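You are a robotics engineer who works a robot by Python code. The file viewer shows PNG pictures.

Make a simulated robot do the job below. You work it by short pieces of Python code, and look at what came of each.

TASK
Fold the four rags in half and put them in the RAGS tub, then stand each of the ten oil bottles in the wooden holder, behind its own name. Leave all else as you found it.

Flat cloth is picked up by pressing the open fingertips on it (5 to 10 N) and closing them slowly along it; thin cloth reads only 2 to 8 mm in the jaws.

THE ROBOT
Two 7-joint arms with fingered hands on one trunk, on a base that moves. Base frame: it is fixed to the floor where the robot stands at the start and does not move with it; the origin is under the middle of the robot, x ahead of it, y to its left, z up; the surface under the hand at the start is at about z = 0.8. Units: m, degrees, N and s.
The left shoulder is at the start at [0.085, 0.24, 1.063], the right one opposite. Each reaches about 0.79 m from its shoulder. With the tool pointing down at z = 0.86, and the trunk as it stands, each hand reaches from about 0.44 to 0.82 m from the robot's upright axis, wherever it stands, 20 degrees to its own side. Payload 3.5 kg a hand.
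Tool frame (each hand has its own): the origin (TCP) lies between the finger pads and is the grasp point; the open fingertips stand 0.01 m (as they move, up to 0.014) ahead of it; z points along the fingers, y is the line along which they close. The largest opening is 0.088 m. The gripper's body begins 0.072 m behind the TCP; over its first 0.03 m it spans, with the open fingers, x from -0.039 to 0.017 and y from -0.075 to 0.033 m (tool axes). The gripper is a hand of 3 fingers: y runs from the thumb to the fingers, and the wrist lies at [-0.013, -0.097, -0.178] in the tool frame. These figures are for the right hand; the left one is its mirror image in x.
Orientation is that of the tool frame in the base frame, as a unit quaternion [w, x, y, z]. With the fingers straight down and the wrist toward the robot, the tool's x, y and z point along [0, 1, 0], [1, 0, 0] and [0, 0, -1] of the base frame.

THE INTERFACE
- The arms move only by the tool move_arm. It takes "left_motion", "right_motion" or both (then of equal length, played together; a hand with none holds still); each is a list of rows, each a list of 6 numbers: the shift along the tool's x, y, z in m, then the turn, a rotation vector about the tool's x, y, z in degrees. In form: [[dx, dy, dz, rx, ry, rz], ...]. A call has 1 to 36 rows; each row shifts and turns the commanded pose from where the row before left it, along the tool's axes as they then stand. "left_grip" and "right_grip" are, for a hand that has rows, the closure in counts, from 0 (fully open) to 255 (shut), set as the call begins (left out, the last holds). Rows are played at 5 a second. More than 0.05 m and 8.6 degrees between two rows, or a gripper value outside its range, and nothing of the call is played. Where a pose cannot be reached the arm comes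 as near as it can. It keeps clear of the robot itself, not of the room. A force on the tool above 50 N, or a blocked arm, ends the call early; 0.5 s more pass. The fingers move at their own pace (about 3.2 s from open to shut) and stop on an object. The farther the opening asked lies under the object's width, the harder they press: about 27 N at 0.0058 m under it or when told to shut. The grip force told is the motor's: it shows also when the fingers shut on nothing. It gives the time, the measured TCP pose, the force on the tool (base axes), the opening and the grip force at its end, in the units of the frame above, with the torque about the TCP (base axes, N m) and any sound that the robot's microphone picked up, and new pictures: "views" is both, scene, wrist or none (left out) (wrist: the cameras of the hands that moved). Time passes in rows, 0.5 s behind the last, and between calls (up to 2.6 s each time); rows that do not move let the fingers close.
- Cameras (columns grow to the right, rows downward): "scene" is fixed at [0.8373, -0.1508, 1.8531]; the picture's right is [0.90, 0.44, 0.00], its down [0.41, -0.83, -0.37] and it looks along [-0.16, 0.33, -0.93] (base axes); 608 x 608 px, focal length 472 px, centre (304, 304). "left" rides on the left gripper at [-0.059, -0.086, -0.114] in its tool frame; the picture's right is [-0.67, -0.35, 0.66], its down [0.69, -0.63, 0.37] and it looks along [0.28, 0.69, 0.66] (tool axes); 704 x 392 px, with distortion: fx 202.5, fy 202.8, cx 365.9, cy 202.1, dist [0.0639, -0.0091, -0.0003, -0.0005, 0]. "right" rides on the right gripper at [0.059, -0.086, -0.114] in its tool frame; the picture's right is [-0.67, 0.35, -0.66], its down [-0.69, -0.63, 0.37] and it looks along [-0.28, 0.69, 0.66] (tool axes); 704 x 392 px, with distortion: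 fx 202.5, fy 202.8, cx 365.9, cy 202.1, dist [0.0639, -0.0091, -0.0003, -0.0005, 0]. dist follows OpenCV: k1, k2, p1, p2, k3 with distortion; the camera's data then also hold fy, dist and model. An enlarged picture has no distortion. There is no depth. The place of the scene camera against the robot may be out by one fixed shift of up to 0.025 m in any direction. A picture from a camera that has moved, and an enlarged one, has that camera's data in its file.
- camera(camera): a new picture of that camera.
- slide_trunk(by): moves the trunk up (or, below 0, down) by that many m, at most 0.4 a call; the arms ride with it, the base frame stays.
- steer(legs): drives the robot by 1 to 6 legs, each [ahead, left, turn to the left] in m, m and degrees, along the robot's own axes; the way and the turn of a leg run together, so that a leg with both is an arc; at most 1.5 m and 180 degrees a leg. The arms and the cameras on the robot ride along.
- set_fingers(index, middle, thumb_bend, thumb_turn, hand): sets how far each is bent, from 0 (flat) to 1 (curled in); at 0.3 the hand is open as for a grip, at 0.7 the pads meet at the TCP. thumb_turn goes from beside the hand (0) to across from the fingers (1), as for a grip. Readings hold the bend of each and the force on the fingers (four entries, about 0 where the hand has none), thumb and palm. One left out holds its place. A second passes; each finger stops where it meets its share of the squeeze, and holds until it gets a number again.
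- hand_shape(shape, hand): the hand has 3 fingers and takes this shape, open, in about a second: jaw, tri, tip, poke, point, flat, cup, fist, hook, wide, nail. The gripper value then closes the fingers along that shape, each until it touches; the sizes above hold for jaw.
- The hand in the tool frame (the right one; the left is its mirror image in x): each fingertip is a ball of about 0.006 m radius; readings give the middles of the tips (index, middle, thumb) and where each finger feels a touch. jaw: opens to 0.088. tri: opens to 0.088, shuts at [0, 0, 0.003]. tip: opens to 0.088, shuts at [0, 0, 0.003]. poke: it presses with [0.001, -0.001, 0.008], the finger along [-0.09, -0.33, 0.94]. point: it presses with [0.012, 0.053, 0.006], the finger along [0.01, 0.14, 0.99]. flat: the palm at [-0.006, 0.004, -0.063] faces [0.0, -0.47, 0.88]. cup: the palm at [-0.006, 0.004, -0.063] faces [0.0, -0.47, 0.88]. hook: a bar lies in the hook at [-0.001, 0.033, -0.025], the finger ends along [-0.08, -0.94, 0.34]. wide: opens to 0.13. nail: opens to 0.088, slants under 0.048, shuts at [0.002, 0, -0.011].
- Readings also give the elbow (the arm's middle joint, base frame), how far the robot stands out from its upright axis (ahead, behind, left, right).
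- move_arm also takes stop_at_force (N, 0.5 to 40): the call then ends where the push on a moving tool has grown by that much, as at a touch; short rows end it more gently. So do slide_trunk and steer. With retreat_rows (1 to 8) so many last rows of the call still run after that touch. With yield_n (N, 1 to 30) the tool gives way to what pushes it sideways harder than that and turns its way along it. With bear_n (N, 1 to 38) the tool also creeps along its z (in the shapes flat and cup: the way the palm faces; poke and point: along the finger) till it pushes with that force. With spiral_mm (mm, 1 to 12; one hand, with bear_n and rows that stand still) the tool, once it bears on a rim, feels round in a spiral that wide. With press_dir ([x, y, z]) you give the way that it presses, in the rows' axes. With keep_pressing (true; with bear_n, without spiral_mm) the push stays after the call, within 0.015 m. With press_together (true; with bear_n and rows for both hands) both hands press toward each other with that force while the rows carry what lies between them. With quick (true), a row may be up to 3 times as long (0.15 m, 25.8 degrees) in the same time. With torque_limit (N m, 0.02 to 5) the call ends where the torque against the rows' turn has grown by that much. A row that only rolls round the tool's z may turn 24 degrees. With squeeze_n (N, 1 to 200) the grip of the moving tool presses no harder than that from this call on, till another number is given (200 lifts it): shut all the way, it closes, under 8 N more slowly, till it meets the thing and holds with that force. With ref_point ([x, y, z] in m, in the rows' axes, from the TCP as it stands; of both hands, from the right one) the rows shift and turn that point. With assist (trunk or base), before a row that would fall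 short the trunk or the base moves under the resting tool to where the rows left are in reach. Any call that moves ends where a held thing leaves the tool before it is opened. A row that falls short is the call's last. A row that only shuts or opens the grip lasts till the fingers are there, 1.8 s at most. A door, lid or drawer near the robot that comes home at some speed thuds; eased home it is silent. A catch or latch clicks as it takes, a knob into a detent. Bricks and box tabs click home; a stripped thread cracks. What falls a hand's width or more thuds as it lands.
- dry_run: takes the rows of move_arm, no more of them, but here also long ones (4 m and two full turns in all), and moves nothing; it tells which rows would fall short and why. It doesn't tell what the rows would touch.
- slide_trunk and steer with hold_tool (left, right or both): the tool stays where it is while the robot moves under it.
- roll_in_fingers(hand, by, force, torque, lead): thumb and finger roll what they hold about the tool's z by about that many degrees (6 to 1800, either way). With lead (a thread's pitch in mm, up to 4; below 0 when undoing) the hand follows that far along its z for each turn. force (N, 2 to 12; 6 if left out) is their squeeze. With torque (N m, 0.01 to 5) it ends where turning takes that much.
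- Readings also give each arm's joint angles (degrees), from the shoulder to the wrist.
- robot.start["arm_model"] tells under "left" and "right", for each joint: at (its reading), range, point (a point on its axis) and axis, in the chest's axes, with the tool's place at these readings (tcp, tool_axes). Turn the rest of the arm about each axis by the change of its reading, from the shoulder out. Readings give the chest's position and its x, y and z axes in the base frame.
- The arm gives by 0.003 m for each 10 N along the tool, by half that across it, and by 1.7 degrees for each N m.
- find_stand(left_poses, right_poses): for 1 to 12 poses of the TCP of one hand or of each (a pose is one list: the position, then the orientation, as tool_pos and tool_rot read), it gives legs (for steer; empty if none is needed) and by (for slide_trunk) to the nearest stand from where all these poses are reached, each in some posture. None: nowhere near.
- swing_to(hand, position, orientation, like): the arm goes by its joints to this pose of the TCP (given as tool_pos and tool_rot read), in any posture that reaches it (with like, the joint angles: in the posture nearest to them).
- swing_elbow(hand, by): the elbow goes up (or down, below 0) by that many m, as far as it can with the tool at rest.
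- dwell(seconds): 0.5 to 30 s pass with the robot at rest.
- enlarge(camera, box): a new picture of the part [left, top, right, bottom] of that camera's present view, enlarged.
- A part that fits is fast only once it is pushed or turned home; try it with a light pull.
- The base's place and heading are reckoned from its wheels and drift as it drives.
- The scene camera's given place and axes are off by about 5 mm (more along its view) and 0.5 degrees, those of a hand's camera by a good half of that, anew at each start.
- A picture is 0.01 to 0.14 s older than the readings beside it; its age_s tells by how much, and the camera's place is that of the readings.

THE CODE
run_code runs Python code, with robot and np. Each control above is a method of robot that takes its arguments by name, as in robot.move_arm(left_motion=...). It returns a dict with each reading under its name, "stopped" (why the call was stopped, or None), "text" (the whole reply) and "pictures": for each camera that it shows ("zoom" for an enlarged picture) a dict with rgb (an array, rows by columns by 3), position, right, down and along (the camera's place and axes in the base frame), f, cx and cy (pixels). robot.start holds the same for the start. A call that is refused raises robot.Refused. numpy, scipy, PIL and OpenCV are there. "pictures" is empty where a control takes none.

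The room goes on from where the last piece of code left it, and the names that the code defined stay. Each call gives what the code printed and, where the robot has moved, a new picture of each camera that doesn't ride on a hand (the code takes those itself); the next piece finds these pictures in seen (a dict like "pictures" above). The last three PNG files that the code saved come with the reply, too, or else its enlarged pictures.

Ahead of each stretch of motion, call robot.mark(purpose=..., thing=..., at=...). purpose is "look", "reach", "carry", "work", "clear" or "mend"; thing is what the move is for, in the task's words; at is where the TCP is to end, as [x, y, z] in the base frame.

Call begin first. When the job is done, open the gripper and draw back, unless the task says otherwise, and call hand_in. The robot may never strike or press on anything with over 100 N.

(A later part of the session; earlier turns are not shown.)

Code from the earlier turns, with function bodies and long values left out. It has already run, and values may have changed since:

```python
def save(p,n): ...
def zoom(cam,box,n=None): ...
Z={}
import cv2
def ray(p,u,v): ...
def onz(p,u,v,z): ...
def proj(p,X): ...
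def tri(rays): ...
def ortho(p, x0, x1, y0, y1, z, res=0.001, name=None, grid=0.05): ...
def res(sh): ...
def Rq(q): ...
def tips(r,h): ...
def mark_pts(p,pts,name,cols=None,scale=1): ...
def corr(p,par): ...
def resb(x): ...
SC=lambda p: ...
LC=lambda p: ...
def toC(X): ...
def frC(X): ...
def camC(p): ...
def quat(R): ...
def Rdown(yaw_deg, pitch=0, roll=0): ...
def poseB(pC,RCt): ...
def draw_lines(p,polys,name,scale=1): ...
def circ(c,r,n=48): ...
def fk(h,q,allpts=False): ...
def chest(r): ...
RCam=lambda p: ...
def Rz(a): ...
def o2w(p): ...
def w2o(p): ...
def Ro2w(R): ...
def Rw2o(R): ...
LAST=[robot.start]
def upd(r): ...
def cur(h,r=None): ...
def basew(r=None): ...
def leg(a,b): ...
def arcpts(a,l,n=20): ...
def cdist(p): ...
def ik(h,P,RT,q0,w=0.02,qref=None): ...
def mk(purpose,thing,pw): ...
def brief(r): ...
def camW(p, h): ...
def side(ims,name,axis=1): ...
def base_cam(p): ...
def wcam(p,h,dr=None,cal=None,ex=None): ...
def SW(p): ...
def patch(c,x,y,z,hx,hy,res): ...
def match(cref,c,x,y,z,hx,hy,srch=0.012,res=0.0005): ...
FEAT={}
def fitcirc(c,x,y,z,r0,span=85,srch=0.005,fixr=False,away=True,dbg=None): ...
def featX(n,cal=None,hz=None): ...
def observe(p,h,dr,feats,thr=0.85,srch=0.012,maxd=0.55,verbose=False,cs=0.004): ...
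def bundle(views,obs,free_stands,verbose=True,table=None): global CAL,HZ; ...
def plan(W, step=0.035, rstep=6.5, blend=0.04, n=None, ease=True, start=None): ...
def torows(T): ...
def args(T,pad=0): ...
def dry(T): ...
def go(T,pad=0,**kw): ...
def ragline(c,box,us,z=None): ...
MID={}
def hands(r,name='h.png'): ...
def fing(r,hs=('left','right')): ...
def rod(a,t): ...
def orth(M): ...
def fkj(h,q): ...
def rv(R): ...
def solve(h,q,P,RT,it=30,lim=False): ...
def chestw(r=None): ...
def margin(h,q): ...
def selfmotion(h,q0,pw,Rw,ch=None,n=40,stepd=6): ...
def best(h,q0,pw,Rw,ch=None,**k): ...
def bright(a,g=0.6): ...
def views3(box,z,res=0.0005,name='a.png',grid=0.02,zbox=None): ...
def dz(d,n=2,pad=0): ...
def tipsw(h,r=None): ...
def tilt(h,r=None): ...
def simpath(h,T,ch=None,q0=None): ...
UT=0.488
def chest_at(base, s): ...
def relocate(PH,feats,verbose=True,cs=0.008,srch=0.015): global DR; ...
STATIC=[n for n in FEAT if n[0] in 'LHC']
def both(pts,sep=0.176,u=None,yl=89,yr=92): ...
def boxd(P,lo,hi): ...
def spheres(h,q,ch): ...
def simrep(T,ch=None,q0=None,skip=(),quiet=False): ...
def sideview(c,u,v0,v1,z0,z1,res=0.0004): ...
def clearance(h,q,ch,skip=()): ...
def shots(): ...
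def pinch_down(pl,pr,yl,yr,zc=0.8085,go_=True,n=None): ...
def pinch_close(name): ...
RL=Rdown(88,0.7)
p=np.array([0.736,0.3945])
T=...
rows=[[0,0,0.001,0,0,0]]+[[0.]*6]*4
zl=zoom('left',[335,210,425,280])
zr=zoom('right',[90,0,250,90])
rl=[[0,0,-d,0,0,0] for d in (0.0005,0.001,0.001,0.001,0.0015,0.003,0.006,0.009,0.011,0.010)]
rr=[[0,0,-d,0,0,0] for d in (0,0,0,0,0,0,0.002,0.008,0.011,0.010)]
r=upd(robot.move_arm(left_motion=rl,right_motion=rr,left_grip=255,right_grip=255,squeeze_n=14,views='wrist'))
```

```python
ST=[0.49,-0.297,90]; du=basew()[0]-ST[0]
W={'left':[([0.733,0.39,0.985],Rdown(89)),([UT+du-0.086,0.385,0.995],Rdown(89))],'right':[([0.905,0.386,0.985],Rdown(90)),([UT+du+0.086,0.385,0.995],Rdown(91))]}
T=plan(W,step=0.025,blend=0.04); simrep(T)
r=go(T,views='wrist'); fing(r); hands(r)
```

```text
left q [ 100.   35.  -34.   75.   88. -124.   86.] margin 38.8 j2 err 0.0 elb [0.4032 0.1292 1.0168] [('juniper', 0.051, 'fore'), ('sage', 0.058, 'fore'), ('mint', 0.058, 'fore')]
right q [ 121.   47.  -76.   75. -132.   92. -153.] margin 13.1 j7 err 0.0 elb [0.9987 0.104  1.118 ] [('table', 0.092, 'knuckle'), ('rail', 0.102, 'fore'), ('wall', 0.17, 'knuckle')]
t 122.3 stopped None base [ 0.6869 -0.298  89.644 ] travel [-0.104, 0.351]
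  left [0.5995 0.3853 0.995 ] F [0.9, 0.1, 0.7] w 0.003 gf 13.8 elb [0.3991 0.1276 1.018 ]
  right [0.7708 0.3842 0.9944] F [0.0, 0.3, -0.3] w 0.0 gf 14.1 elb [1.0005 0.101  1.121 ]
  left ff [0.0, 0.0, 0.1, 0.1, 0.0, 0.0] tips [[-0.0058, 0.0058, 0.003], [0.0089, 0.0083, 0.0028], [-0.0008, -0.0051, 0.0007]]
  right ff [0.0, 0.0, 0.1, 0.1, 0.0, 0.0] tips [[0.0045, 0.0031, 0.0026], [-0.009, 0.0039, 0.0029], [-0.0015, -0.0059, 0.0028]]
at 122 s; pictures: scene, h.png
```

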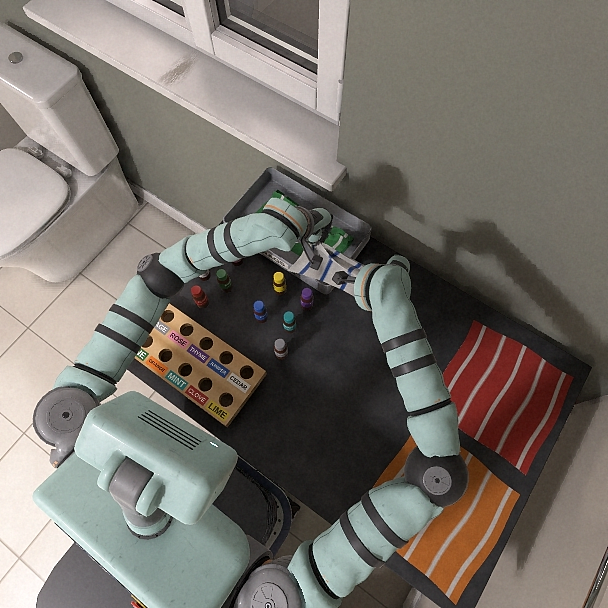

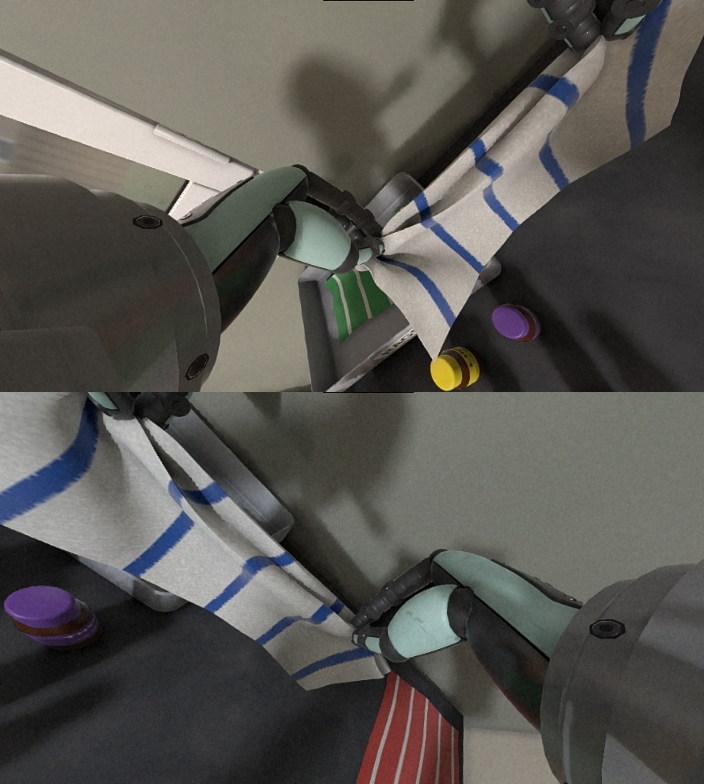

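```python
cl=wcam(r['pictures']['left'],'left'); cr=wcam(r['pictures']['right'],'right')
for a,b in [((481,273),(133,181)),((514,227),(210,219)),((565,186),(258,250)),((637,146),(298,283)),((671,124),(307,297))]:
    print(tri([ray(cl,*a),ray(cr,*b)]))
zs=zoom('scene',[260,200,400,340],'a.png')
o,d=ray(cl,436,357); print([o+d*(z_-o[2])/d[2] for z_ in (0.88,0.9,0.92,0.94)])
```

```text
(array([0.6322, 0.3502, 0.8999]), [0.0010433591684628565, 0.0010433591684627255])
(array([0.6807, 0.3658, 0.8868]), [0.0008122838591260519, 0.0008122838591263404])
(array([0.7285, 0.366 , 0.8948]), [0.0003000049275372861, 0.00030000492753721195])
(array([0.7848, 0.3678, 0.8756]), [0.002606979835646964, 0.0026069798356469945])
(array([0.7987, 0.3612, 0.8865]), [0.0005238193470737647, 0.0005238193470736388])
[array([0.5449, 0.3214, 0.88  ]), array([0.5545, 0.3193, 0.9   ]), array([0.5641, 0.3172, 0.92  ]), array([0.5737, 0.3151, 0.94  ])]
at 123 s; pictures: a.png
```

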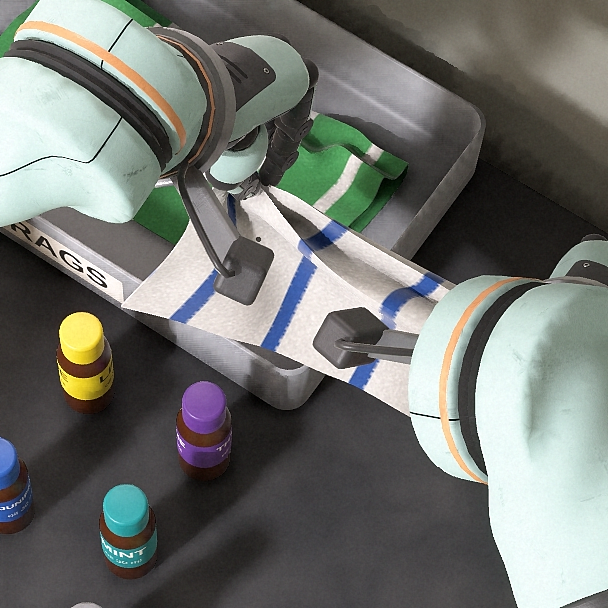

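```python
r=upd(robot.steer(legs=[leg(basew(),ST)])); brief(r)
PH=shots(); side([PH[h]['rgb'] for h in PH],'h.png',0)
ob=relocate(PH,STATIC); print(basew(),cur('left')[0],cur('right')[0])
zs=zoom('scene',[190,150,390,350],'a.png')
```

```text
t 125.4 stopped None base [ 0.4863 -0.3005 89.844 ] travel [-0.104, 0.35]
  left [0.3999 0.3862 0.9947] F [0.6, -1.0, 1.8] w 0.003 gf 14.7 elb [0.2012 0.1277 1.018 ]
  right [0.5718 0.3855 0.9941] F [0.6, 1.4, -0.2] w 0.0 gf 13.8 elb [0.8034 0.1023 1.121 ]
relocate {'left': ['Crose'], 'right': ['Clime']} DR [-0.0063  0.0014  0.644 ] -> [-0.0035 -0.0033  1.1666] res 0.96 0.87
[ 0.4918 -0.3007 90.3666] [0.3991 0.3852 0.9947] [0.5711 0.3861 0.9941]
at 127 s; pictures: scene, h.png, a.png
```

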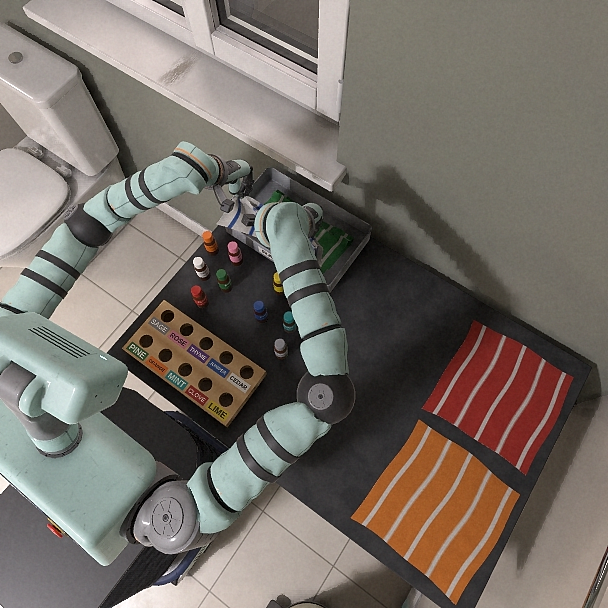

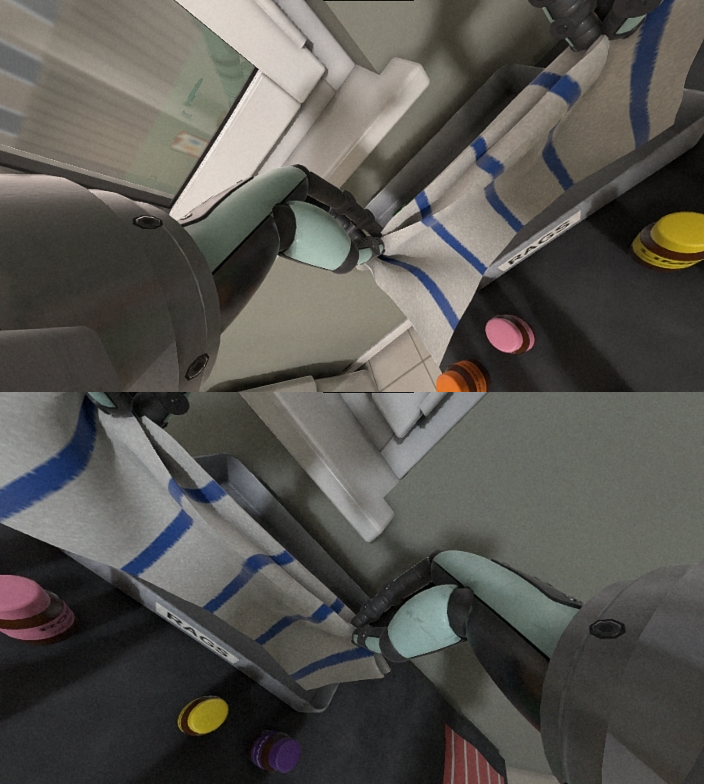

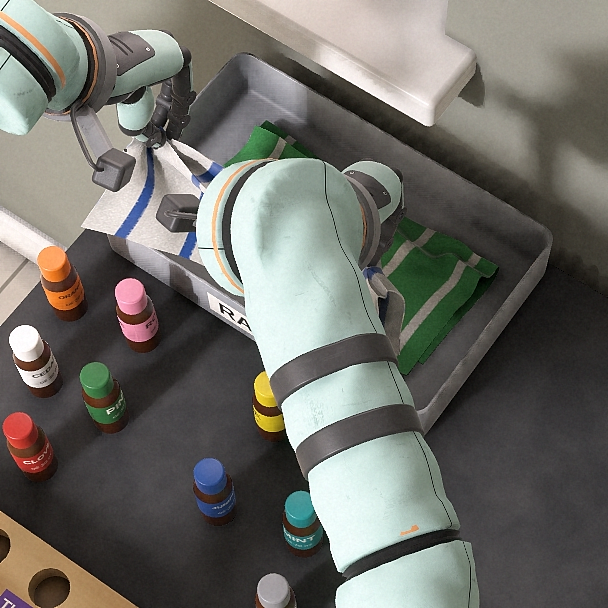

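```python
T=plan(both([(0.394,0.975,0),(0.397,0.918,0),(0.44,0.903,3),(0.50,0.842,7,0.174),(0.51,0.836,7,0.174)],sep=0.172,yl=89,yr=91),step=0.014,blend=0.025)
simrep(T); r=go(T,views='wrist'); fing(r); hands(r)
cs=views3((0.31,0.67,0.34,0.58),0.812,0.0007)
zoom('scene',[210,150,390,330],'b.png');
```

```text
left q [ 98.  21. -43.  34.  57. -69.  50.] margin 32.0 j4 err 0.0 elb [0.2755 0.1283 0.9781] [('sill', 0.014, 'knuckle'), ('rimB', 0.038, 'knuckle'), ('orange', 0.052, 'fore')]
right q [ 105.   26.  -74.   35. -134.   60. -156.] margin 16.2 j7 err 0.0 elb [0.7149 0.134  1.0099] [('sill', 0.026, 'knuckle'), ('rimB', 0.038, 'knuckle'), ('wall', 0.054, 'knuckle')]
t 131.9 stopped None base [ 0.492  -0.3007 90.2666] travel [-0.104, 0.35]
  left [0.4011 0.5093 0.8362] F [2.7, -1.1, 1.2] w 0.003 gf 14.2 elb [0.2705 0.1272 0.974 ]
  right [0.5754 0.5106 0.8365] F [-0.7, 1.5, -0.2] w 0.0 gf 14.2 elb [0.7209 0.1323 1.012 ]
  left ff [0.0, 0.0, 0.0, 0.0, 0.0, 0.0] tips [[-0.0058, 0.0058, 0.003], [0.0089, 0.0083, 0.0028], [-0.0008, -0.0051, 0.0007]]
  right ff [0.1, 0.0, 0.1, 0.0, 0.0, 0.0] tips [[0.0045, 0.0031, 0.0026], [-0.009, 0.0039, 0.0029], [-0.0009, -0.0061, 0.0015]]
at 132 s; pictures: scene, h.png, a.png, b.png
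```

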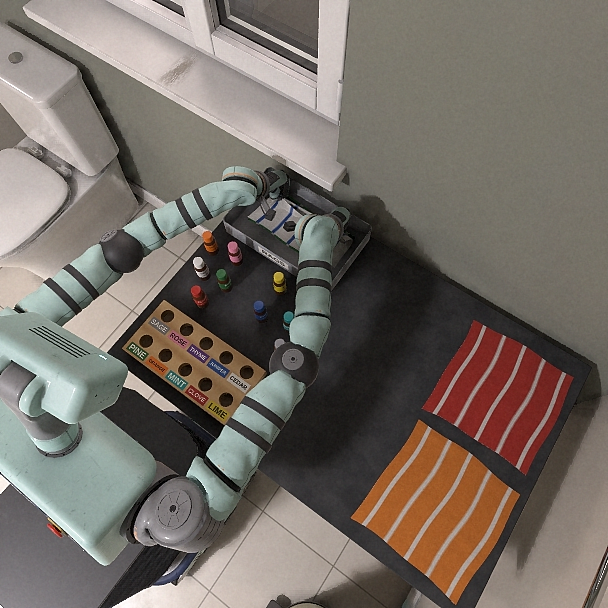

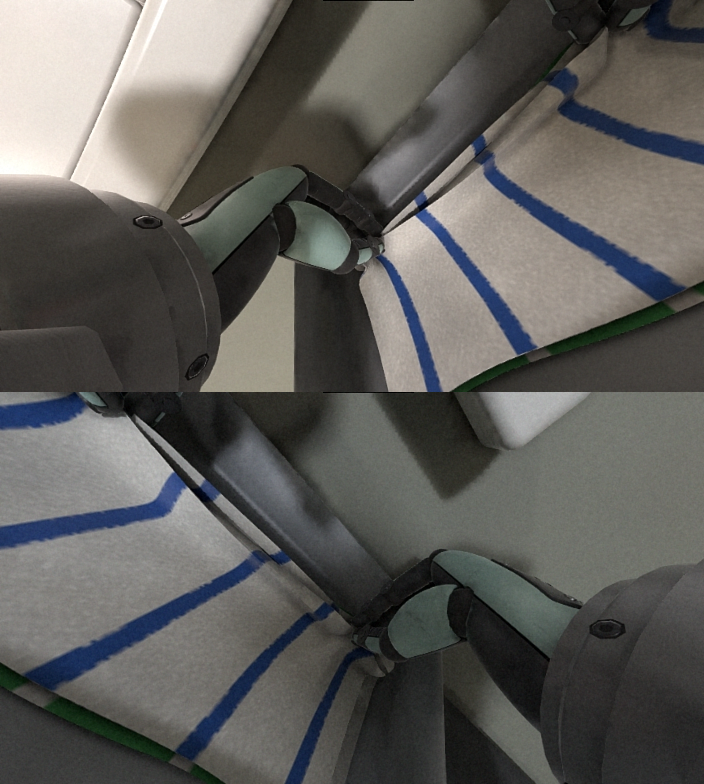

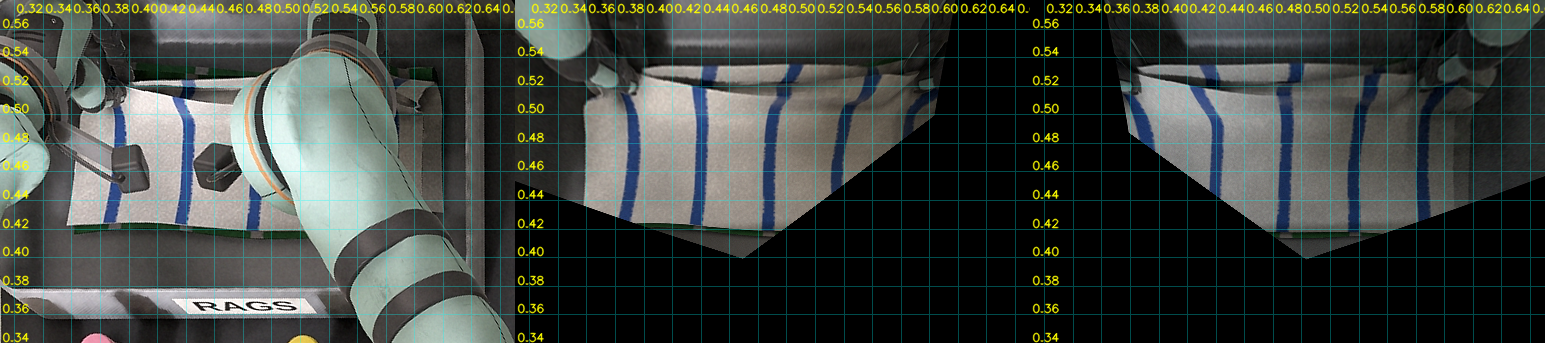

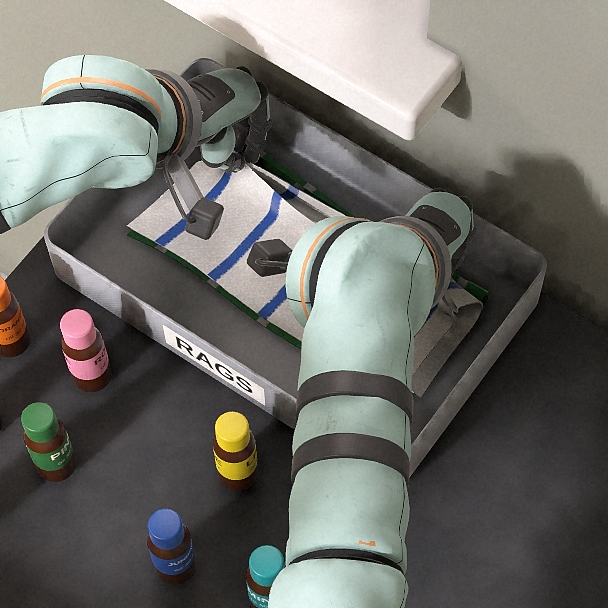

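```python
zs=zoom('scene',[240,560,360,608]); ortho(SW(zs),0.9,1.2,-0.48,-0.25,0.03,0.0005,'a.png',grid=0.02)
def w2b(base,p,R):  # world pose as seen when base is at 'base' -> the same robot-relative pose with the base where it is now
    b=basew(); M=Rz(b[2]-base[2]); return M@(np.array(p,float)-[base[0],base[1],0])+[b[0],b[1],0],M@R
def b2w(base,p,R):
    b=basew(); M=Rz(base[2]-b[2]); return M@(np.array(p,float)-[b[0],b[1],0])+[base[0],base[1],0],M@R
def evalT(T,ch,q0,skip=()):
    res={}; ends={}
    for h in T:
        o=simpath(h,T[h],ch,q0[h]); ends[h]=o[-1][0]
        mg=np.array([margin(h,x[0]) for x in o]); cl=min([(d,n) for x in o[::2]+o[-1:] for n,(d,_) in clearance(h,x[0],ch,skip).items() if n!='table'])
        res[h]=(round(mg.min()),int(mg.min(0).argmin()+1),round(max(x[2] for x in o),3),round(float(cl[0]),3),cl[1])
    return res,ends
q0={h:LAST[0][h+'_joint angles'] for h in ('left','right')}
uo,vl,vr=MID['orange']
for opt in ('A','B'):
  for bu,hd in ([(0.62,55),(0.66,55),(0.66,65),(0.70,65),(0.70,75),(0.73,75),(0.73,85),(0.74,90)] if opt=='A' else [(0.62,40),(0.62,25),(0.68,30),(0.68,45)]):
    base=[bu,-0.31,hd]
    if opt=='A': G={'left':([uo-0.088,vl],Rdown(86,0.4)),'right':([uo+0.088,vr],Rdown(86,0.4))}
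    else: G={'left':([uo,0.198],Rdown(0,0.4)),'right':([uo,0.022],Rdown(0,0.4))}
    W=both([(0.44,0.92,5,0.178)])
    for h in W: W[h].append(w2b(base,list(G[h][0])+[0.95],G[h][1]))
    T=plan(W,step=0.05,rstep=8); r1,e=evalT(T,chestw(),q0)
    T2=plan({h:[(list(G[h][0])+[0.808],G[h][1])] for h in G},step=0.05,start={h:(np.array(list(G[h][0])+[0.95]),G[h][1]) for h in G})
    r2,e2=evalT(T2,chest_at(base,-0.05),e)
    print(opt,base,'pre',{h:r1[h][:3] for h in r1},'\n     pinch',r2,np.round(e2['left']),np.round(e2['right']))
```

```text
A [0.62, -0.31, 55] pre {'left': (0, 7, np.float64(0.0)), 'right': (-19, 7, np.float64(0.0))} 
     pinch {'left': (0, 7, np.float64(0.0), 0.041, 'sage'), 'right': (-19, 7, np.float64(0.0), 0.018, 'rail')} [  92.    9.  -56.   79.   93. -153.  164.] [  89.   70.  -71.   90. -111.   54. -182.]
A [0.66, -0.31, 55] pre {'left': (-4, 7, np.float64(0.0)), 'right': (-10, 7, np.float64(0.0))} 
     pinch {'left': (-5, 7, np.float64(0.0), 0.052, 'sage'), 'right': (-10, 7, np.float64(0.0), -0.016, 'rail')} [  95.   19.  -65.   91.  106. -152.  174.] [  91.   69.  -73.   97. -118.   55. -171.]
A [0.66, -0.31, 65] pre {'left': (6, 6, np.float64(0.0)), 'right': (-8, 7, np.float64(0.0))} 
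     pinch {'left': (6, 7, np.float64(0.0), 0.047, 'sage'), 'right': (-8, 7, np.float64(0.0), -0.023, 'rail')} [  93.    1.  -58.   77.   87. -148.  156.] [  86.   88.  -75.  107. -115.   48. -165.]
A [0.7, -0.31, 65] pre {'left': (1, 7, np.float64(0.0)), 'right': (1, 7, np.float64(0.0))} 
     pinch {'left': (1, 7, np.float64(0.0), 0.046, 'sage'), 'right': (0, 7, np.float64(0.0), -0.056, 'rail')} [  96.   11.  -65.   90.  100. -150.  167.] [  88.   86.  -76.  114. -124.   52. -155.]
A [0.7, -0.31, 75] pre {'left': (10, 6, np.float64(0.0)), 'right': (0, 7, np.float64(0.0))} 
     pinch {'left': (11, 6, np.float64(0.0), 0.059, 'sage'), 'right': (0, 7, np.float64(0.0), -0.05, 'rail')} [  96.   -5.  -61.   76.   84. -141.  149.] [  87.  105.  -83.  121. -121.   43. -150.]
A [0.73, -0.31, 75] pre {'left': (9, 7, np.float64(0.0)), 'right': (6, 7, np.float64(0.0))} 
     pinch {'left': (9, 7, np.float64(0.0), 0.048, 'sage'), 'right': (6, 7, np.float64(0.0), -0.056, 'rail')} [  95.    2.  -63.   86.   92. -146.  157.] [  88.  103.  -83.  126. -128.   47. -143.]
A [0.73, -0.31, 85] pre {'left': (15, 2, np.float64(0.0)), 'right': (2, 7, np.float64(0.0))} 
     pinch {'left': (12, 2, np.float64(0.0), 0.07, 'holder'), 'right': (1, 7, np.float64(0.0), -0.047, 'rail')} [ 100.  -11.  -63.   72.   80. -131.  140.] [  94.  122.  -97.  131. -126.   39. -142.]
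A [0.74, -0.31, 90] pre {'left': (10, 2, np.float64(0.0)), 'right': (0, 7, np.float64(0.0))} 
     pinch {'left': (8, 2, np.float64(0.0), 0.075, 'holder'), 'right': (0, 7, np.float64(0.0), -0.048, 'rail')} [ 102.  -15.  -64.   69.   77. -126.  135.] [  99.  131. -105.  134. -127.   39. -144.]
B [0.62, -0.31, 40] pre {'left': (33, 4, np.float64(0.0)), 'right': (16, 7, np.float64(0.0))} 
     pinch {'left': (56, 2, np.float64(0.0), 0.006, 'sage'), 'right': (12, 5, np.float64(0.0), 0.086, 'rail')} [ 76.  33. -30.  75.  81. -88.  25.] [ 114.   36.  -92.   96. -152.  116.  -93.]
B [0.62, -0.31, 25] pre {'left': (33, 4, np.float64(0.0)), 'right': (16, 7, np.float64(0.0))} 
     pinch {'left': (50, 4, np.float64(0.0), 0.009, 'sage'), 'right': (15, 5, np.float64(0.0), 0.134, 'cabinet')} [ 57.  52. -16.  94.  85. -92.  33.] [ 118.   13.  -90.   74. -149.  109. -101.]
B [0.68, -0.31, 30] pre {'left': (33, 4, np.float64(0.0)), 'right': (16, 7, np.float64(0.0))} 
     pinch {'left': (42, 4, np.float64(0.0), 0.016, 'sage'), 'right': (14, 5, np.float64(0.0), 0.082, 'rail')} [ 54.  52. -15. 102.  87. -95.  35.] [ 119.   16.  -91.   87. -150.  117.  -93.]
B [0.68, -0.31, 45] pre {'left': (33, 4, np.float64(0.0)), 'right': (16, 7, np.float64(0.0))} 
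     pinch {'left': (56, 2, np.float64(0.0), 0.008, 'sage'), 'right': (12, 5, np.float64(0.0), 0.032, 'rail')} [ 73.  33. -29.  84.  83. -92.  28.] [ 115.   37.  -92.  106. -152.  124.  -85.]
at 132 s; pictures: a.png
```

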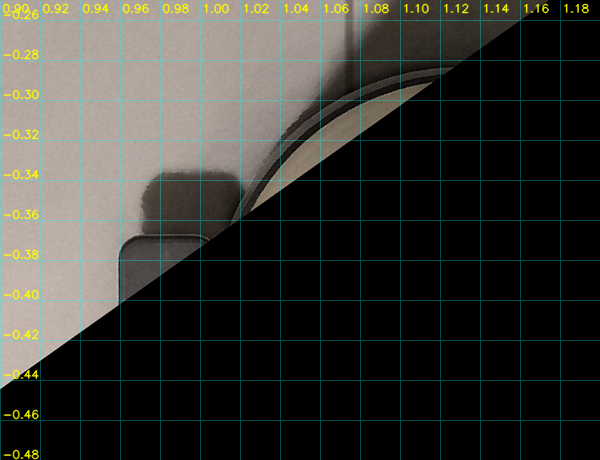

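```python
def ragline_u(c,box,vs,z=0.8025):
    x0,x1,y0,y1=box; res=0.0005; I=ortho(c,x0,x1,y0,y1,z,res,grid=0).astype(float); m=(I.max(-1)>95); out=[]
    for v in vs:
        row=m[int((y1-v)/res)-8:int((y1-v)/res)+9].mean(0)>0.5; j=len(row)//2; a=j;b=j
        while a>0 and row[a-1]:a-=1
        while b<len(row)-1 and row[b+1]:b+=1
        out.append((v,x0+(a-.5)*res,x0+(b+.5)*res))
    return np.array(out)
L=ragline_u(SW(Z['rags']),(0.95,1.235,-0.04,0.25),0.112+np.array([-.09,-.045,0,.045,.09])); print(L,L[:,1:].mean(1))
G={'left':([1.097,0.20],Rdown(-3,0.4)),'right':([1.087,0.022],Rdown(-3,0.4))}
for bu,hd in [(0.66,35),(0.70,25),(0.70,35),(0.70,42),(0.73,25),(0.73,35)]:
  for pre in (0.95,):
    base=[bu,-0.312,hd]
    W=both([(0.44,0.92,5,0.178)])
    for h in W: W[h].append(w2b(base,list(G[h][0])+[pre],G[h][1]))
    T=plan(W,step=0.05,rstep=8); r1,e=evalT(T,chestw(),q0)
    T2=plan({h:[(list(G[h][0])+[0.808],G[h][1])] for h in G},step=0.05,start={h:(np.array(list(G[h][0])+[pre]),G[h][1]) for h in G})
    r2,e2=evalT(T2,chest_at(base,-0.05),e); ch=chest_at(base,-0.05)
    print(base,'pre',r1,[W[h][-1][0] for h in W],'\n     pinch',r2,[(ch[0]+ch[1]@fkj(h,e2[h])[2][3]) for h in e2])
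```

```text
[[0.022  0.9642 1.2123]
 [0.067  0.9662 1.2192]
 [0.112  0.9692 1.2248]
 [0.157  0.9748 1.2248]
 [0.202  0.9762 1.2232]] [1.0882 1.0927 1.097  1.0998 1.0998]
[0.66, -0.312, 35] pre {'left': (33, 4, np.float64(0.0), 0.015, 'sill'), 'right': (16, 7, np.float64(0.0), 0.028, 'sill')} [array([0.3202, 0.3502, 0.95  ]), array([0.4608, 0.2405, 0.95  ])] 
     pinch {'left': (54, 4, np.float64(0.0), 0.013, 'sage'), 'right': (14, 5, np.float64(0.0), 0.082, 'rail')} [array([0.7336, 0.2037, 0.8776]), array([ 1.1219, -0.2274,  1.0644])]
[0.7, -0.312, 25] pre {'left': (33, 4, np.float64(0.0), 0.015, 'sill'), 'right': (16, 7, np.float64(0.0), 0.028, 'sill')} [array([0.193 , 0.2741, 0.95  ]), array([0.3505, 0.1906, 0.95  ])] 
     pinch {'left': (36, 4, np.float64(0.0), 0.027, 'sage'), 'right': (16, 5, np.float64(0.0), 0.097, 'rail')} [array([0.7381, 0.2213, 0.8665]), array([ 1.1067, -0.2364,  1.0604])]
[0.7, -0.312, 35] pre {'left': (33, 4, np.float64(0.0), 0.017, 'sill'), 'right': (16, 7, np.float64(0.0), 0.029, 'sill')} [array([0.2974, 0.3173, 0.95  ]), array([0.438 , 0.2077, 0.95  ])] 
     pinch {'left': (45, 4, np.float64(0.0), 0.021, 'sage'), 'right': (14, 5, np.float64(0.0), 0.058, 'rail')} [array([0.7376, 0.2109, 0.8676]), array([ 1.1459, -0.2115,  1.0671])]
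[0.7, -0.312, 42] pre {'left': (33, 4, np.float64(0.0), 0.015, 'sill'), 'right': (16, 7, np.float64(0.0), 0.028, 'sill')} [array([0.3741, 0.3364, 0.95  ]), array([0.5003, 0.2105, 0.95  ])] 
     pinch {'left': (53, 4, np.float64(0.0), 0.016, 'sage'), 'right': (13, 5, np.float64(0.0), 0.035, 'rail')} [array([0.7357, 0.1979, 0.8734]), array([ 1.1686, -0.1925,  1.0704])]
[0.73, -0.312, 25] pre {'left': (33, 4, np.float64(0.0), 0.017, 'sill'), 'right': (16, 7, np.float64(0.0), 0.029, 'sill')} [array([0.1805, 0.2469, 0.95  ]), array([0.338 , 0.1633, 0.95  ])] 
     pinch {'left': (31, 4, np.float64(0.0), 0.034, 'sage'), 'right': (17, 5, np.float64(0.0), 0.08, 'rail')} [array([0.7407, 0.22  , 0.8609]), array([ 1.124 , -0.2267,  1.0627])]
[0.73, -0.312, 35] pre {'left': (33, 4, np.float64(0.0), 0.016, 'sill'), 'right': (16, 7, np.float64(0.0), 0.028, 'sill')} [array([0.2803, 0.2927, 0.95  ]), array([0.4209, 0.183 , 0.95  ])] 
     pinch {'left': (39, 4, np.float64(0.0), 0.027, 'sage'), 'right': (15, 5, np.float64(0.0), 0.042, 'rail')} [array([0.7401, 0.214 , 0.862 ]), array([ 1.1617, -0.199 ,  1.0685])]
at 132 s; pictures: none, as the robot has not moved
```

```python
PL=np.array([(0.2246,0.078),(0.2122,0.1137),(0.174,0.144),(0.125,0.153),(-0.15,0.153),(-0.23,0.1)]); PL=np.vstack([PL,PL*[1,-1]])
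FOOT=np.array([(x,y) for x in np.linspace(-0.25,0.225,20) for y in (-0.195,0.195)]+[(x,y) for x in (-0.26,0.228) for y in np.linspace(-0.17,0.17,12)])
def basegap(b):
    R=Rz(b[2])[:2,:2]; P=PL@R.T+b[:2]; F=FOOT@R.T+b[:2]
    g=boxd(P,[0.307,-0.051],[1.237,0.565]).min()
    f=min(boxd(F,[0.958,-0.46],[1.05,-0.365]).min(),(np.linalg.norm(F-[1.14,-0.41],axis=1)-0.13).min(),boxd(F,[0.87,-1.3],[1.35,-0.6]).min())
    return g,f
def route(pts,a=None):
    a=basew() if a is None else np.array(a,float); legs=[]; allp=[]
    for b in pts:
        l=leg(a,b); legs.append(l); allp+=list(arcpts(a,l,12)); a=np.array(b,float)
    g=np.array([basegap(p) for p in allp]); print('legs',np.round(legs,3).tolist(),'min gap table %.3f floor things %.3f'%tuple(g.min(0))); return legs,allp
def swing(h,q,ch,by):
    cp,cR=ch; P,RT,pts,_=fkj(h,q); z0=(cp+cR@pts[3])[2]
    sm=selfmotion(h,q,cp+cR@P,cR@RT,ch,n=30,stepd=4); ok=[(abs(e[2]-z0-by)+1e-4*np.abs(qq-q).max(),i) for i,(qq,e) in enumerate(sm) if margin(h,qq).min()>3]
    return sm[min(ok)[1]][0]
SO=[0.66,-0.33,38]
legs,allp=route([[0.56,-0.335,78],SO])
W=both([(0.507,0.852,7,0.174),(0.45,0.90,5,0.174)],yl=89,yr=91)
for h in W: W[h].append(w2b(SO,list(G[h][0])+[0.96],G[h][1]))
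T=plan(W,step=0.025,blend=[0.015,0.03]); e=simrep(T); print([W[h][-1][0] for h in W])
for by in (0,0.08,0.12):
    e1=dict(e); e1['left']=swing('left',e['left'],chestw(),by)
    print(by,np.round(e1['left']),'transit',min([(round(float(d),3),n,h) for b in allp for h in e1 for n,(d,_) in clearance(h,e1[h],chest_at(b,-0.05)).items()]))
    T2=plan({h:[(list(G[h][0])+[0.808],G[h][1])] for h in G},step=0.05,start={h:(np.array(list(G[h][0])+[0.96]),G[h][1]) for h in G})
    simrep(T2,chest_at(SO,-0.05),e1)
```

```text
legs [[-0.027, -0.071, -12.267], [0.058, -0.084, -40.0]] min gap table 0.026 floor things 0.020
left q [  88.   46.  -25.   79.  103. -107.   33.] margin 33.1 j4 err 0.0 elb [0.1355 0.1025 0.9789] [('sill', 0.004, 'knuckle'), ('rimB', 0.039, 'knuckle'), ('orange', 0.052, 'fore')]
right q [ 134.   30.  -88.   86. -140.  129. -106.] margin 16.3 j7 err 0.0 elb [0.6986 0.1012 1.1602] [('sill', 0.019, 'knuckle'), ('rimB', 0.038, 'knuckle'), ('wall', 0.053, 'knuckle')]
[array([0.3402, 0.3693, 0.96  ]), array([0.4749, 0.2525, 0.96  ])]
0 [  88.   46.  -25.   79.  103. -107.   33.] transit (0.042, 'clove', 'left')
left q [ 70.  40. -25.  82.  86. -91.  22.] margin 57.1 j6 err 0.0 elb [0.7321 0.1828 0.8866] [('sage', 0.016, 'upper'), ('table', 0.03, 'fore'), ('holder', 0.051, 'upper')]
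right q [ 117.   25.  -92.   90. -150.  120.  -90.] margin 13.9 j5 err 0.0 elb [ 1.1227 -0.2272  1.0636] [('table', 0.048, 'knuckle'), ('rail', 0.081, 'fore'), ('cabinet', 0.156, 'upper')]
0.08 [102.  60. -58.  79. 115. -82.  26.] transit (0.114, 'rail', 'right')
left q [ 86.  57. -60.  83.  98. -64.  21.] margin 49.5 j5 err 0.0 elb [0.7124 0.2185 0.98  ] [('table', 0.048, 'knuckle'), ('sage', 0.059, 'upper'), ('mint', 0.07, 'fore')]
right q [ 117.   25.  -92.   90. -150.  120.  -90.] margin 13.9 j5 err 0.0 elb [ 1.1227 -0.2272  1.0636] [('table', 0.048, 'knuckle'), ('rail', 0.081, 'fore'), ('cabinet', 0.156, 'upper')]
0.12 [113.  63. -78.  80. 122. -69.  20.] transit (0.114, 'rail', 'right')
left q [ 99.  60. -81.  83. 105. -50.  18.] margin 42.1 j5 err 0.0 elb [0.7162 0.2192 1.0317] [('table', 0.048, 'knuckle'), ('sage', 0.1, 'upper'), ('mint', 0.115, 'fore')]
right q [ 117.   25.  -92.   90. -150.  120.  -90.] margin 13.9 j5 err 0.0 elb [ 1.1227 -0.2272  1.0636] [('table', 0.048, 'knuckle'), ('rail', 0.081, 'fore'), ('cabinet', 0.156, 'upper')]
at 132 s; pictures: none, as the robot has not moved
```

```python
SO=[0.648,-0.33,38]
W=both([(0.504,0.849,9,0.174),(0.45,0.892,6,0.174)],yl=89,yr=91)
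for h in W: W[h].append(w2b(SO,list(G[h][0])+[0.96],G[h][1]))
T=plan(W,step=0.022,blend=[0.012,0.03])
for h in T: T[h]=[T[h][0]]*3+T[h]
e=simrep(T); dry(T)
```

```text
left q [  90.   44.  -27.   75.  102. -106.   32.] margin 33.1 j4 err 0.0 elb [0.1446 0.107  0.9838] [('sill', 0.01, 'knuckle'), ('rimB', 0.039, 'knuckle'), ('orange', 0.052, 'fore')]
right q [ 133.   31.  -89.   85. -140.  128. -107.] margin 16.3 j7 err 0.0 elb [0.7039 0.1025 1.1584] [('sill', 0.023, 'knuckle'), ('rimB', 0.038, 'knuckle'), ('wall', 0.053, 'knuckle')]
DRY 20 every row is in reach
left fingertips at the last pose, as now bent (base frame): [[0.423, 0.312, 0.957], [0.415, 0.325, 0.957], [0.411, 0.309, 0.959]]
right fingertips at the last pose, as now bent (base frame): [[0.523, 0.179, 0.956], [0.532, 0.168, 0.956], [0.52, 0.169, 0.957]]
at 132 s; pictures: scene
```

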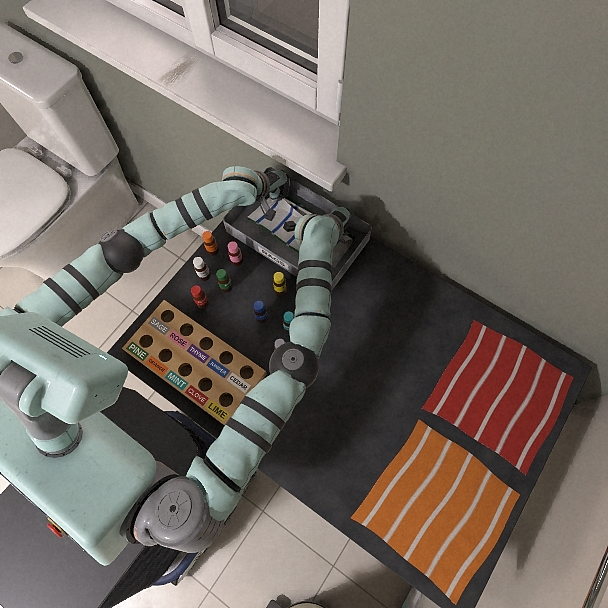

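```python
mk('clear','white rag',T['right'][-1][0])
r=go(T,left_grip=190,right_grip=190,views='wrist'); hands(r)
zoom('scene',[225,165,375,315],'b.png');
```

```text
t 138.0 stopped None base [ 0.492  -0.3007 90.3666] travel [-0.104, 0.35]
  left [0.348  0.3788 0.9596] F [0.7, 0.6, 1.5] w 0.0231 gf 0.0 elb [0.1424 0.1048 0.986 ]
  right [0.4809 0.2621 0.9585] F [1.8, 0.6, -0.1] w 0.0219 gf 0.0 elb [0.7007 0.0981 1.164 ]
at 138 s; pictures: scene, h.png, b.png
```

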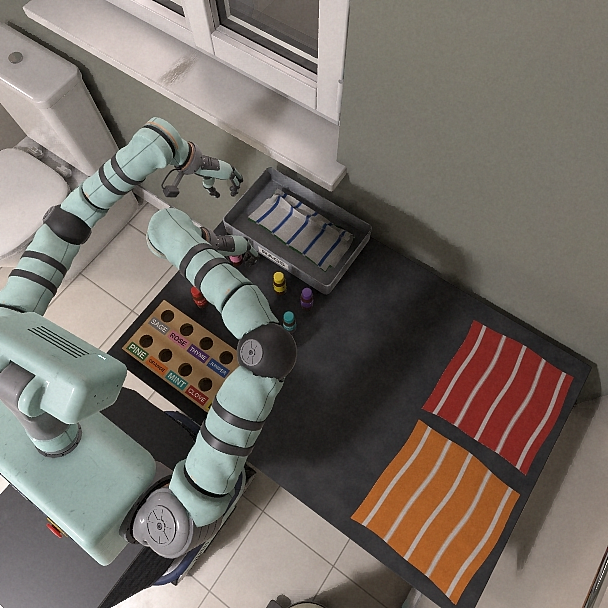

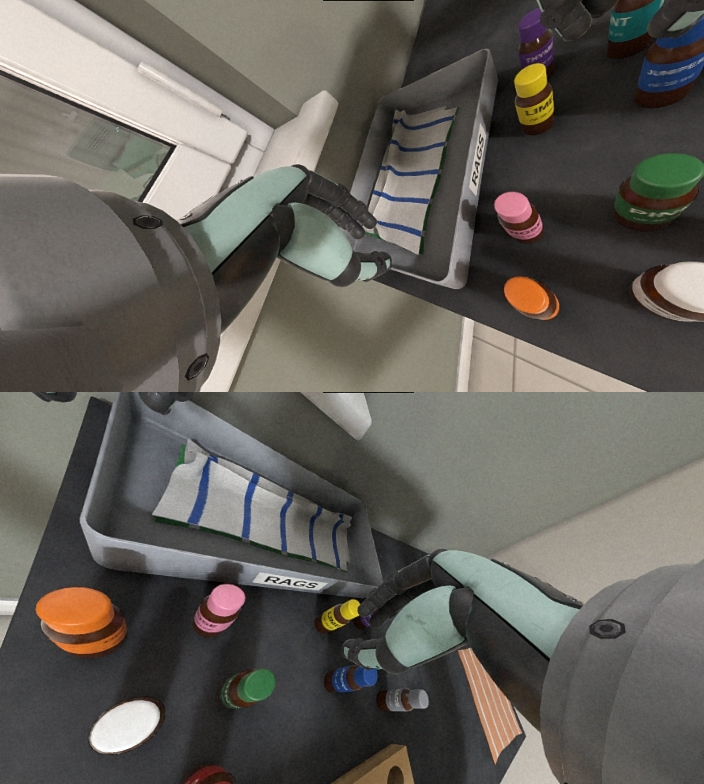

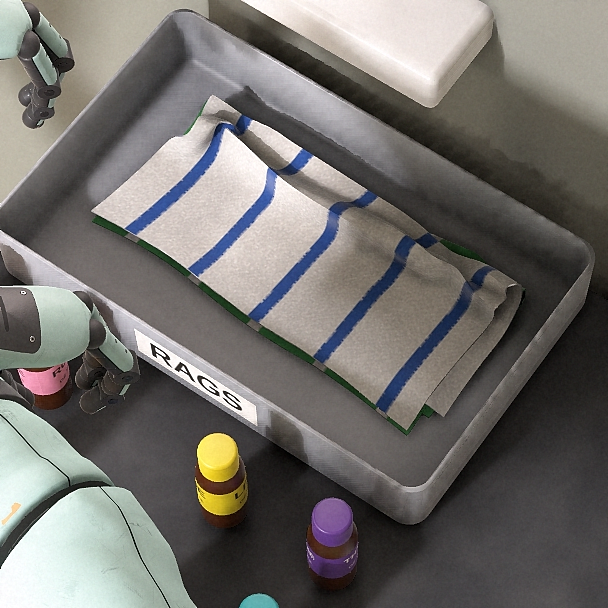

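```python
PH={h:r['pictures'][h] for h in ('left','right')}
ob=relocate(PH,STATIC)
zs=zoom('scene',[245,180,365,300]); zl=zoom('left',[350,90,480,270]); zr=zoom('right',[140,30,370,190])
def heightscan(cs,pts,zs_=np.arange(0.80,0.86,0.001),hw=0.012):
    out=[]
    for (x,y) in pts:
        sc=[]
        for z_ in zs_:
            P=[cv2.GaussianBlur(patch(c,x,y,z_,hw,hw,0.001).astype(np.float32),(0,0),1) for c in cs]
            P=[(p-p.mean((0,1))).ravel() for p in P]; P=[p/np.linalg.norm(p) for p in P]
            sc.append(np.mean([P[i]@P[j] for i in range(len(P)) for j in range(i)]))
        out.append((round(zs_[int(np.argmax(sc))],3),round(float(max(sc)),2)))
    return out
cs=[SW(zs),wcam(zl,'left'),wcam(zr,'right')]
for u in (0.392,0.44,0.488,0.538,0.586): print(u,heightscan(cs,[(u,v) for v in (0.425,0.45,0.475,0.495,0.51,0.52)],hw=0.010))
side([zl['rgb'],zr['rgb']],'a.png',0)
```

```text
relocate {'left': ['Corange', 'Crose', 'Clime', 'Cthyme'], 'right': ['Corange', 'Crose', 'Ccedar', 'Cpine', 'Clime', 'Cjuniper', 'Csage']} DR [-0.0035 -0.0033  1.1666] -> [-0.0048 -0.0022  0.8921] res 2.78 0.46
0.392 [(np.float64(0.814), 0.96), (np.float64(0.813), 0.99), (np.float64(0.812), 0.99), (np.float64(0.814), 0.9), (np.float64(0.825), 0.24), (np.float64(0.829), 0.17)]
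0.44 [(np.float64(0.814), 0.96), (np.float64(0.812), 1.0), (np.float64(0.811), 1.0), (np.float64(0.812), 0.78), (np.float64(0.828), 0.72), (np.float64(0.825), 0.82)]
0.488 [(np.float64(0.814), 0.95), (np.float64(0.811), 0.98), (np.float64(0.811), 1.0), (np.float64(0.813), 0.77), (np.float64(0.833), 0.75), (np.float64(0.827), 0.81)]
0.538 [(np.float64(0.813), 0.95), (np.float64(0.811), 0.98), (np.float64(0.812), 0.98), (np.float64(0.815), 0.79), (np.float64(0.84), 0.77), (np.float64(0.834), 0.6)]
0.586 [(np.float64(0.813), 0.96), (np.float64(0.812), 0.95), (np.float64(0.811), 0.97), (np.float64(0.814), 0.81), (np.float64(0.838), 0.72), (np.float64(0.839), 0.84)]
at 138 s; pictures: a.png
```

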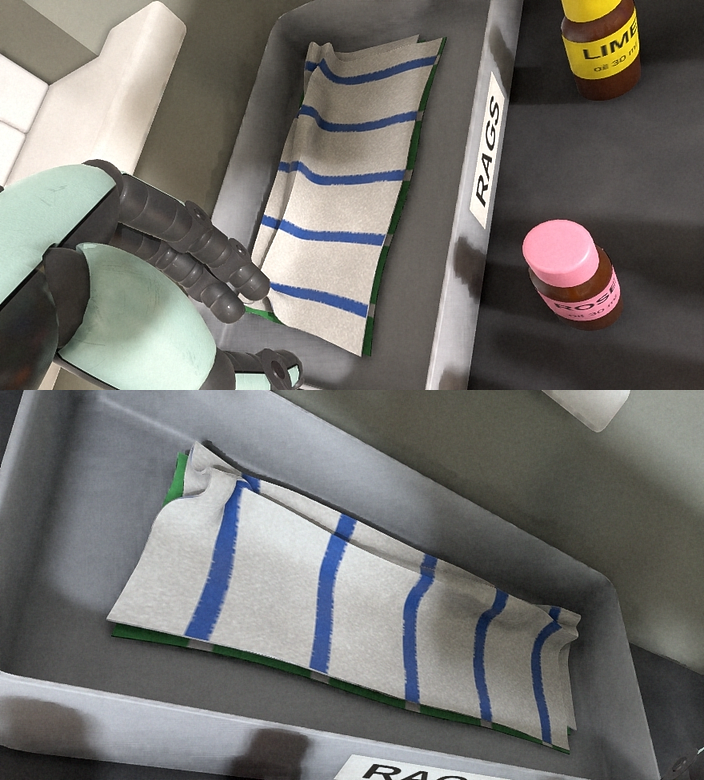

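```python
mk('reach','orange rag',list(G['right'][0])+[0.81])
r=upd(robot.swing_elbow(hand='left',by=0.10)); brief(r); print(r['left_joint angles'])
legs,allp=route([[0.555,-0.335,78],SO])
e={h:LAST[0][h+'_joint angles'] for h in ('left','right')}
print(min([(round(float(d),3),n,h) for b in allp for h in e for n,(d,_) in clearance(h,e[h],chest_at(b,-0.05)).items()]))
```

```text
t 139.1 stopped None base [ 0.4893 -0.3019 89.9921] travel [-0.104, 0.35]
  left [0.3489 0.378  0.9601] F [1.3, 0.5, 1.0] w 0.0231 gf 0.0 elb [0.1071 0.0827 1.082 ]
  right [0.4811 0.2604 0.9588] F [1.7, 0.8, 0.7] w 0.0219 gf 0.1 elb [0.7    0.0958 1.164 ]
[109.2, 59.9, -69.9, 76.7, 118.8, -73.9, 21.6]
legs [[-0.026, -0.069, -11.992], [0.055, -0.078, -40.0]] min gap table 0.027 floor things 0.024
(0.114, 'sill', 'left')
at 139 s; pictures: scene
```

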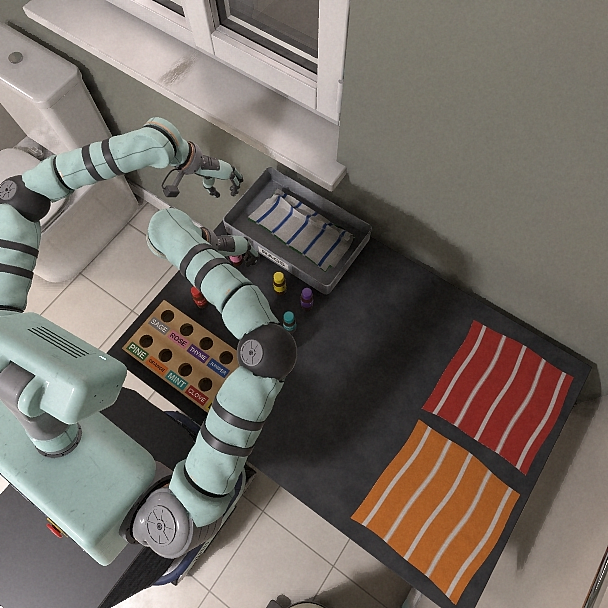

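```python
r=upd(robot.steer(legs=legs)); brief(r)
PH=shots(); side([PH[h]['rgb'] for h in PH],'h.png',0)
ob=relocate(PH,[n for n in FEAT if n[:4] in ('Rora','Rred')]); print(basew(),cur('left')[0],cur('right')[0])
cs=views3((0.94,1.25,-0.05,0.28),0.8025,0.0006)
```

```text
t 142.4 stopped None base [ 0.6504 -0.3336 38.3921] travel [-0.104, 0.35]
  left [1.0963 0.2024 0.9597] F [-0.4, -0.8, 0.9] w 0.0231 gf 0.1 elb [0.7145 0.2081 1.081 ]
  right [1.0858 0.0258 0.9584] F [1.0, -2.2, 1.2] w 0.0219 gf 0.1 elb [ 1.0912 -0.2478  1.164 ]
relocate {'left': ['Rorange2', 'Rred1', 'Rred2'], 'right': ['Rorange2']} DR [-0.0048 -0.0022  0.8921] -> [-0.0079 -0.0052  1.0551] res 2.55 0.27
[ 0.6482 -0.3347 38.5551] [1.0926 0.2026 0.9597] [1.0826 0.0259 0.9584]
at 142 s; pictures: scene, h.png, a.png
```

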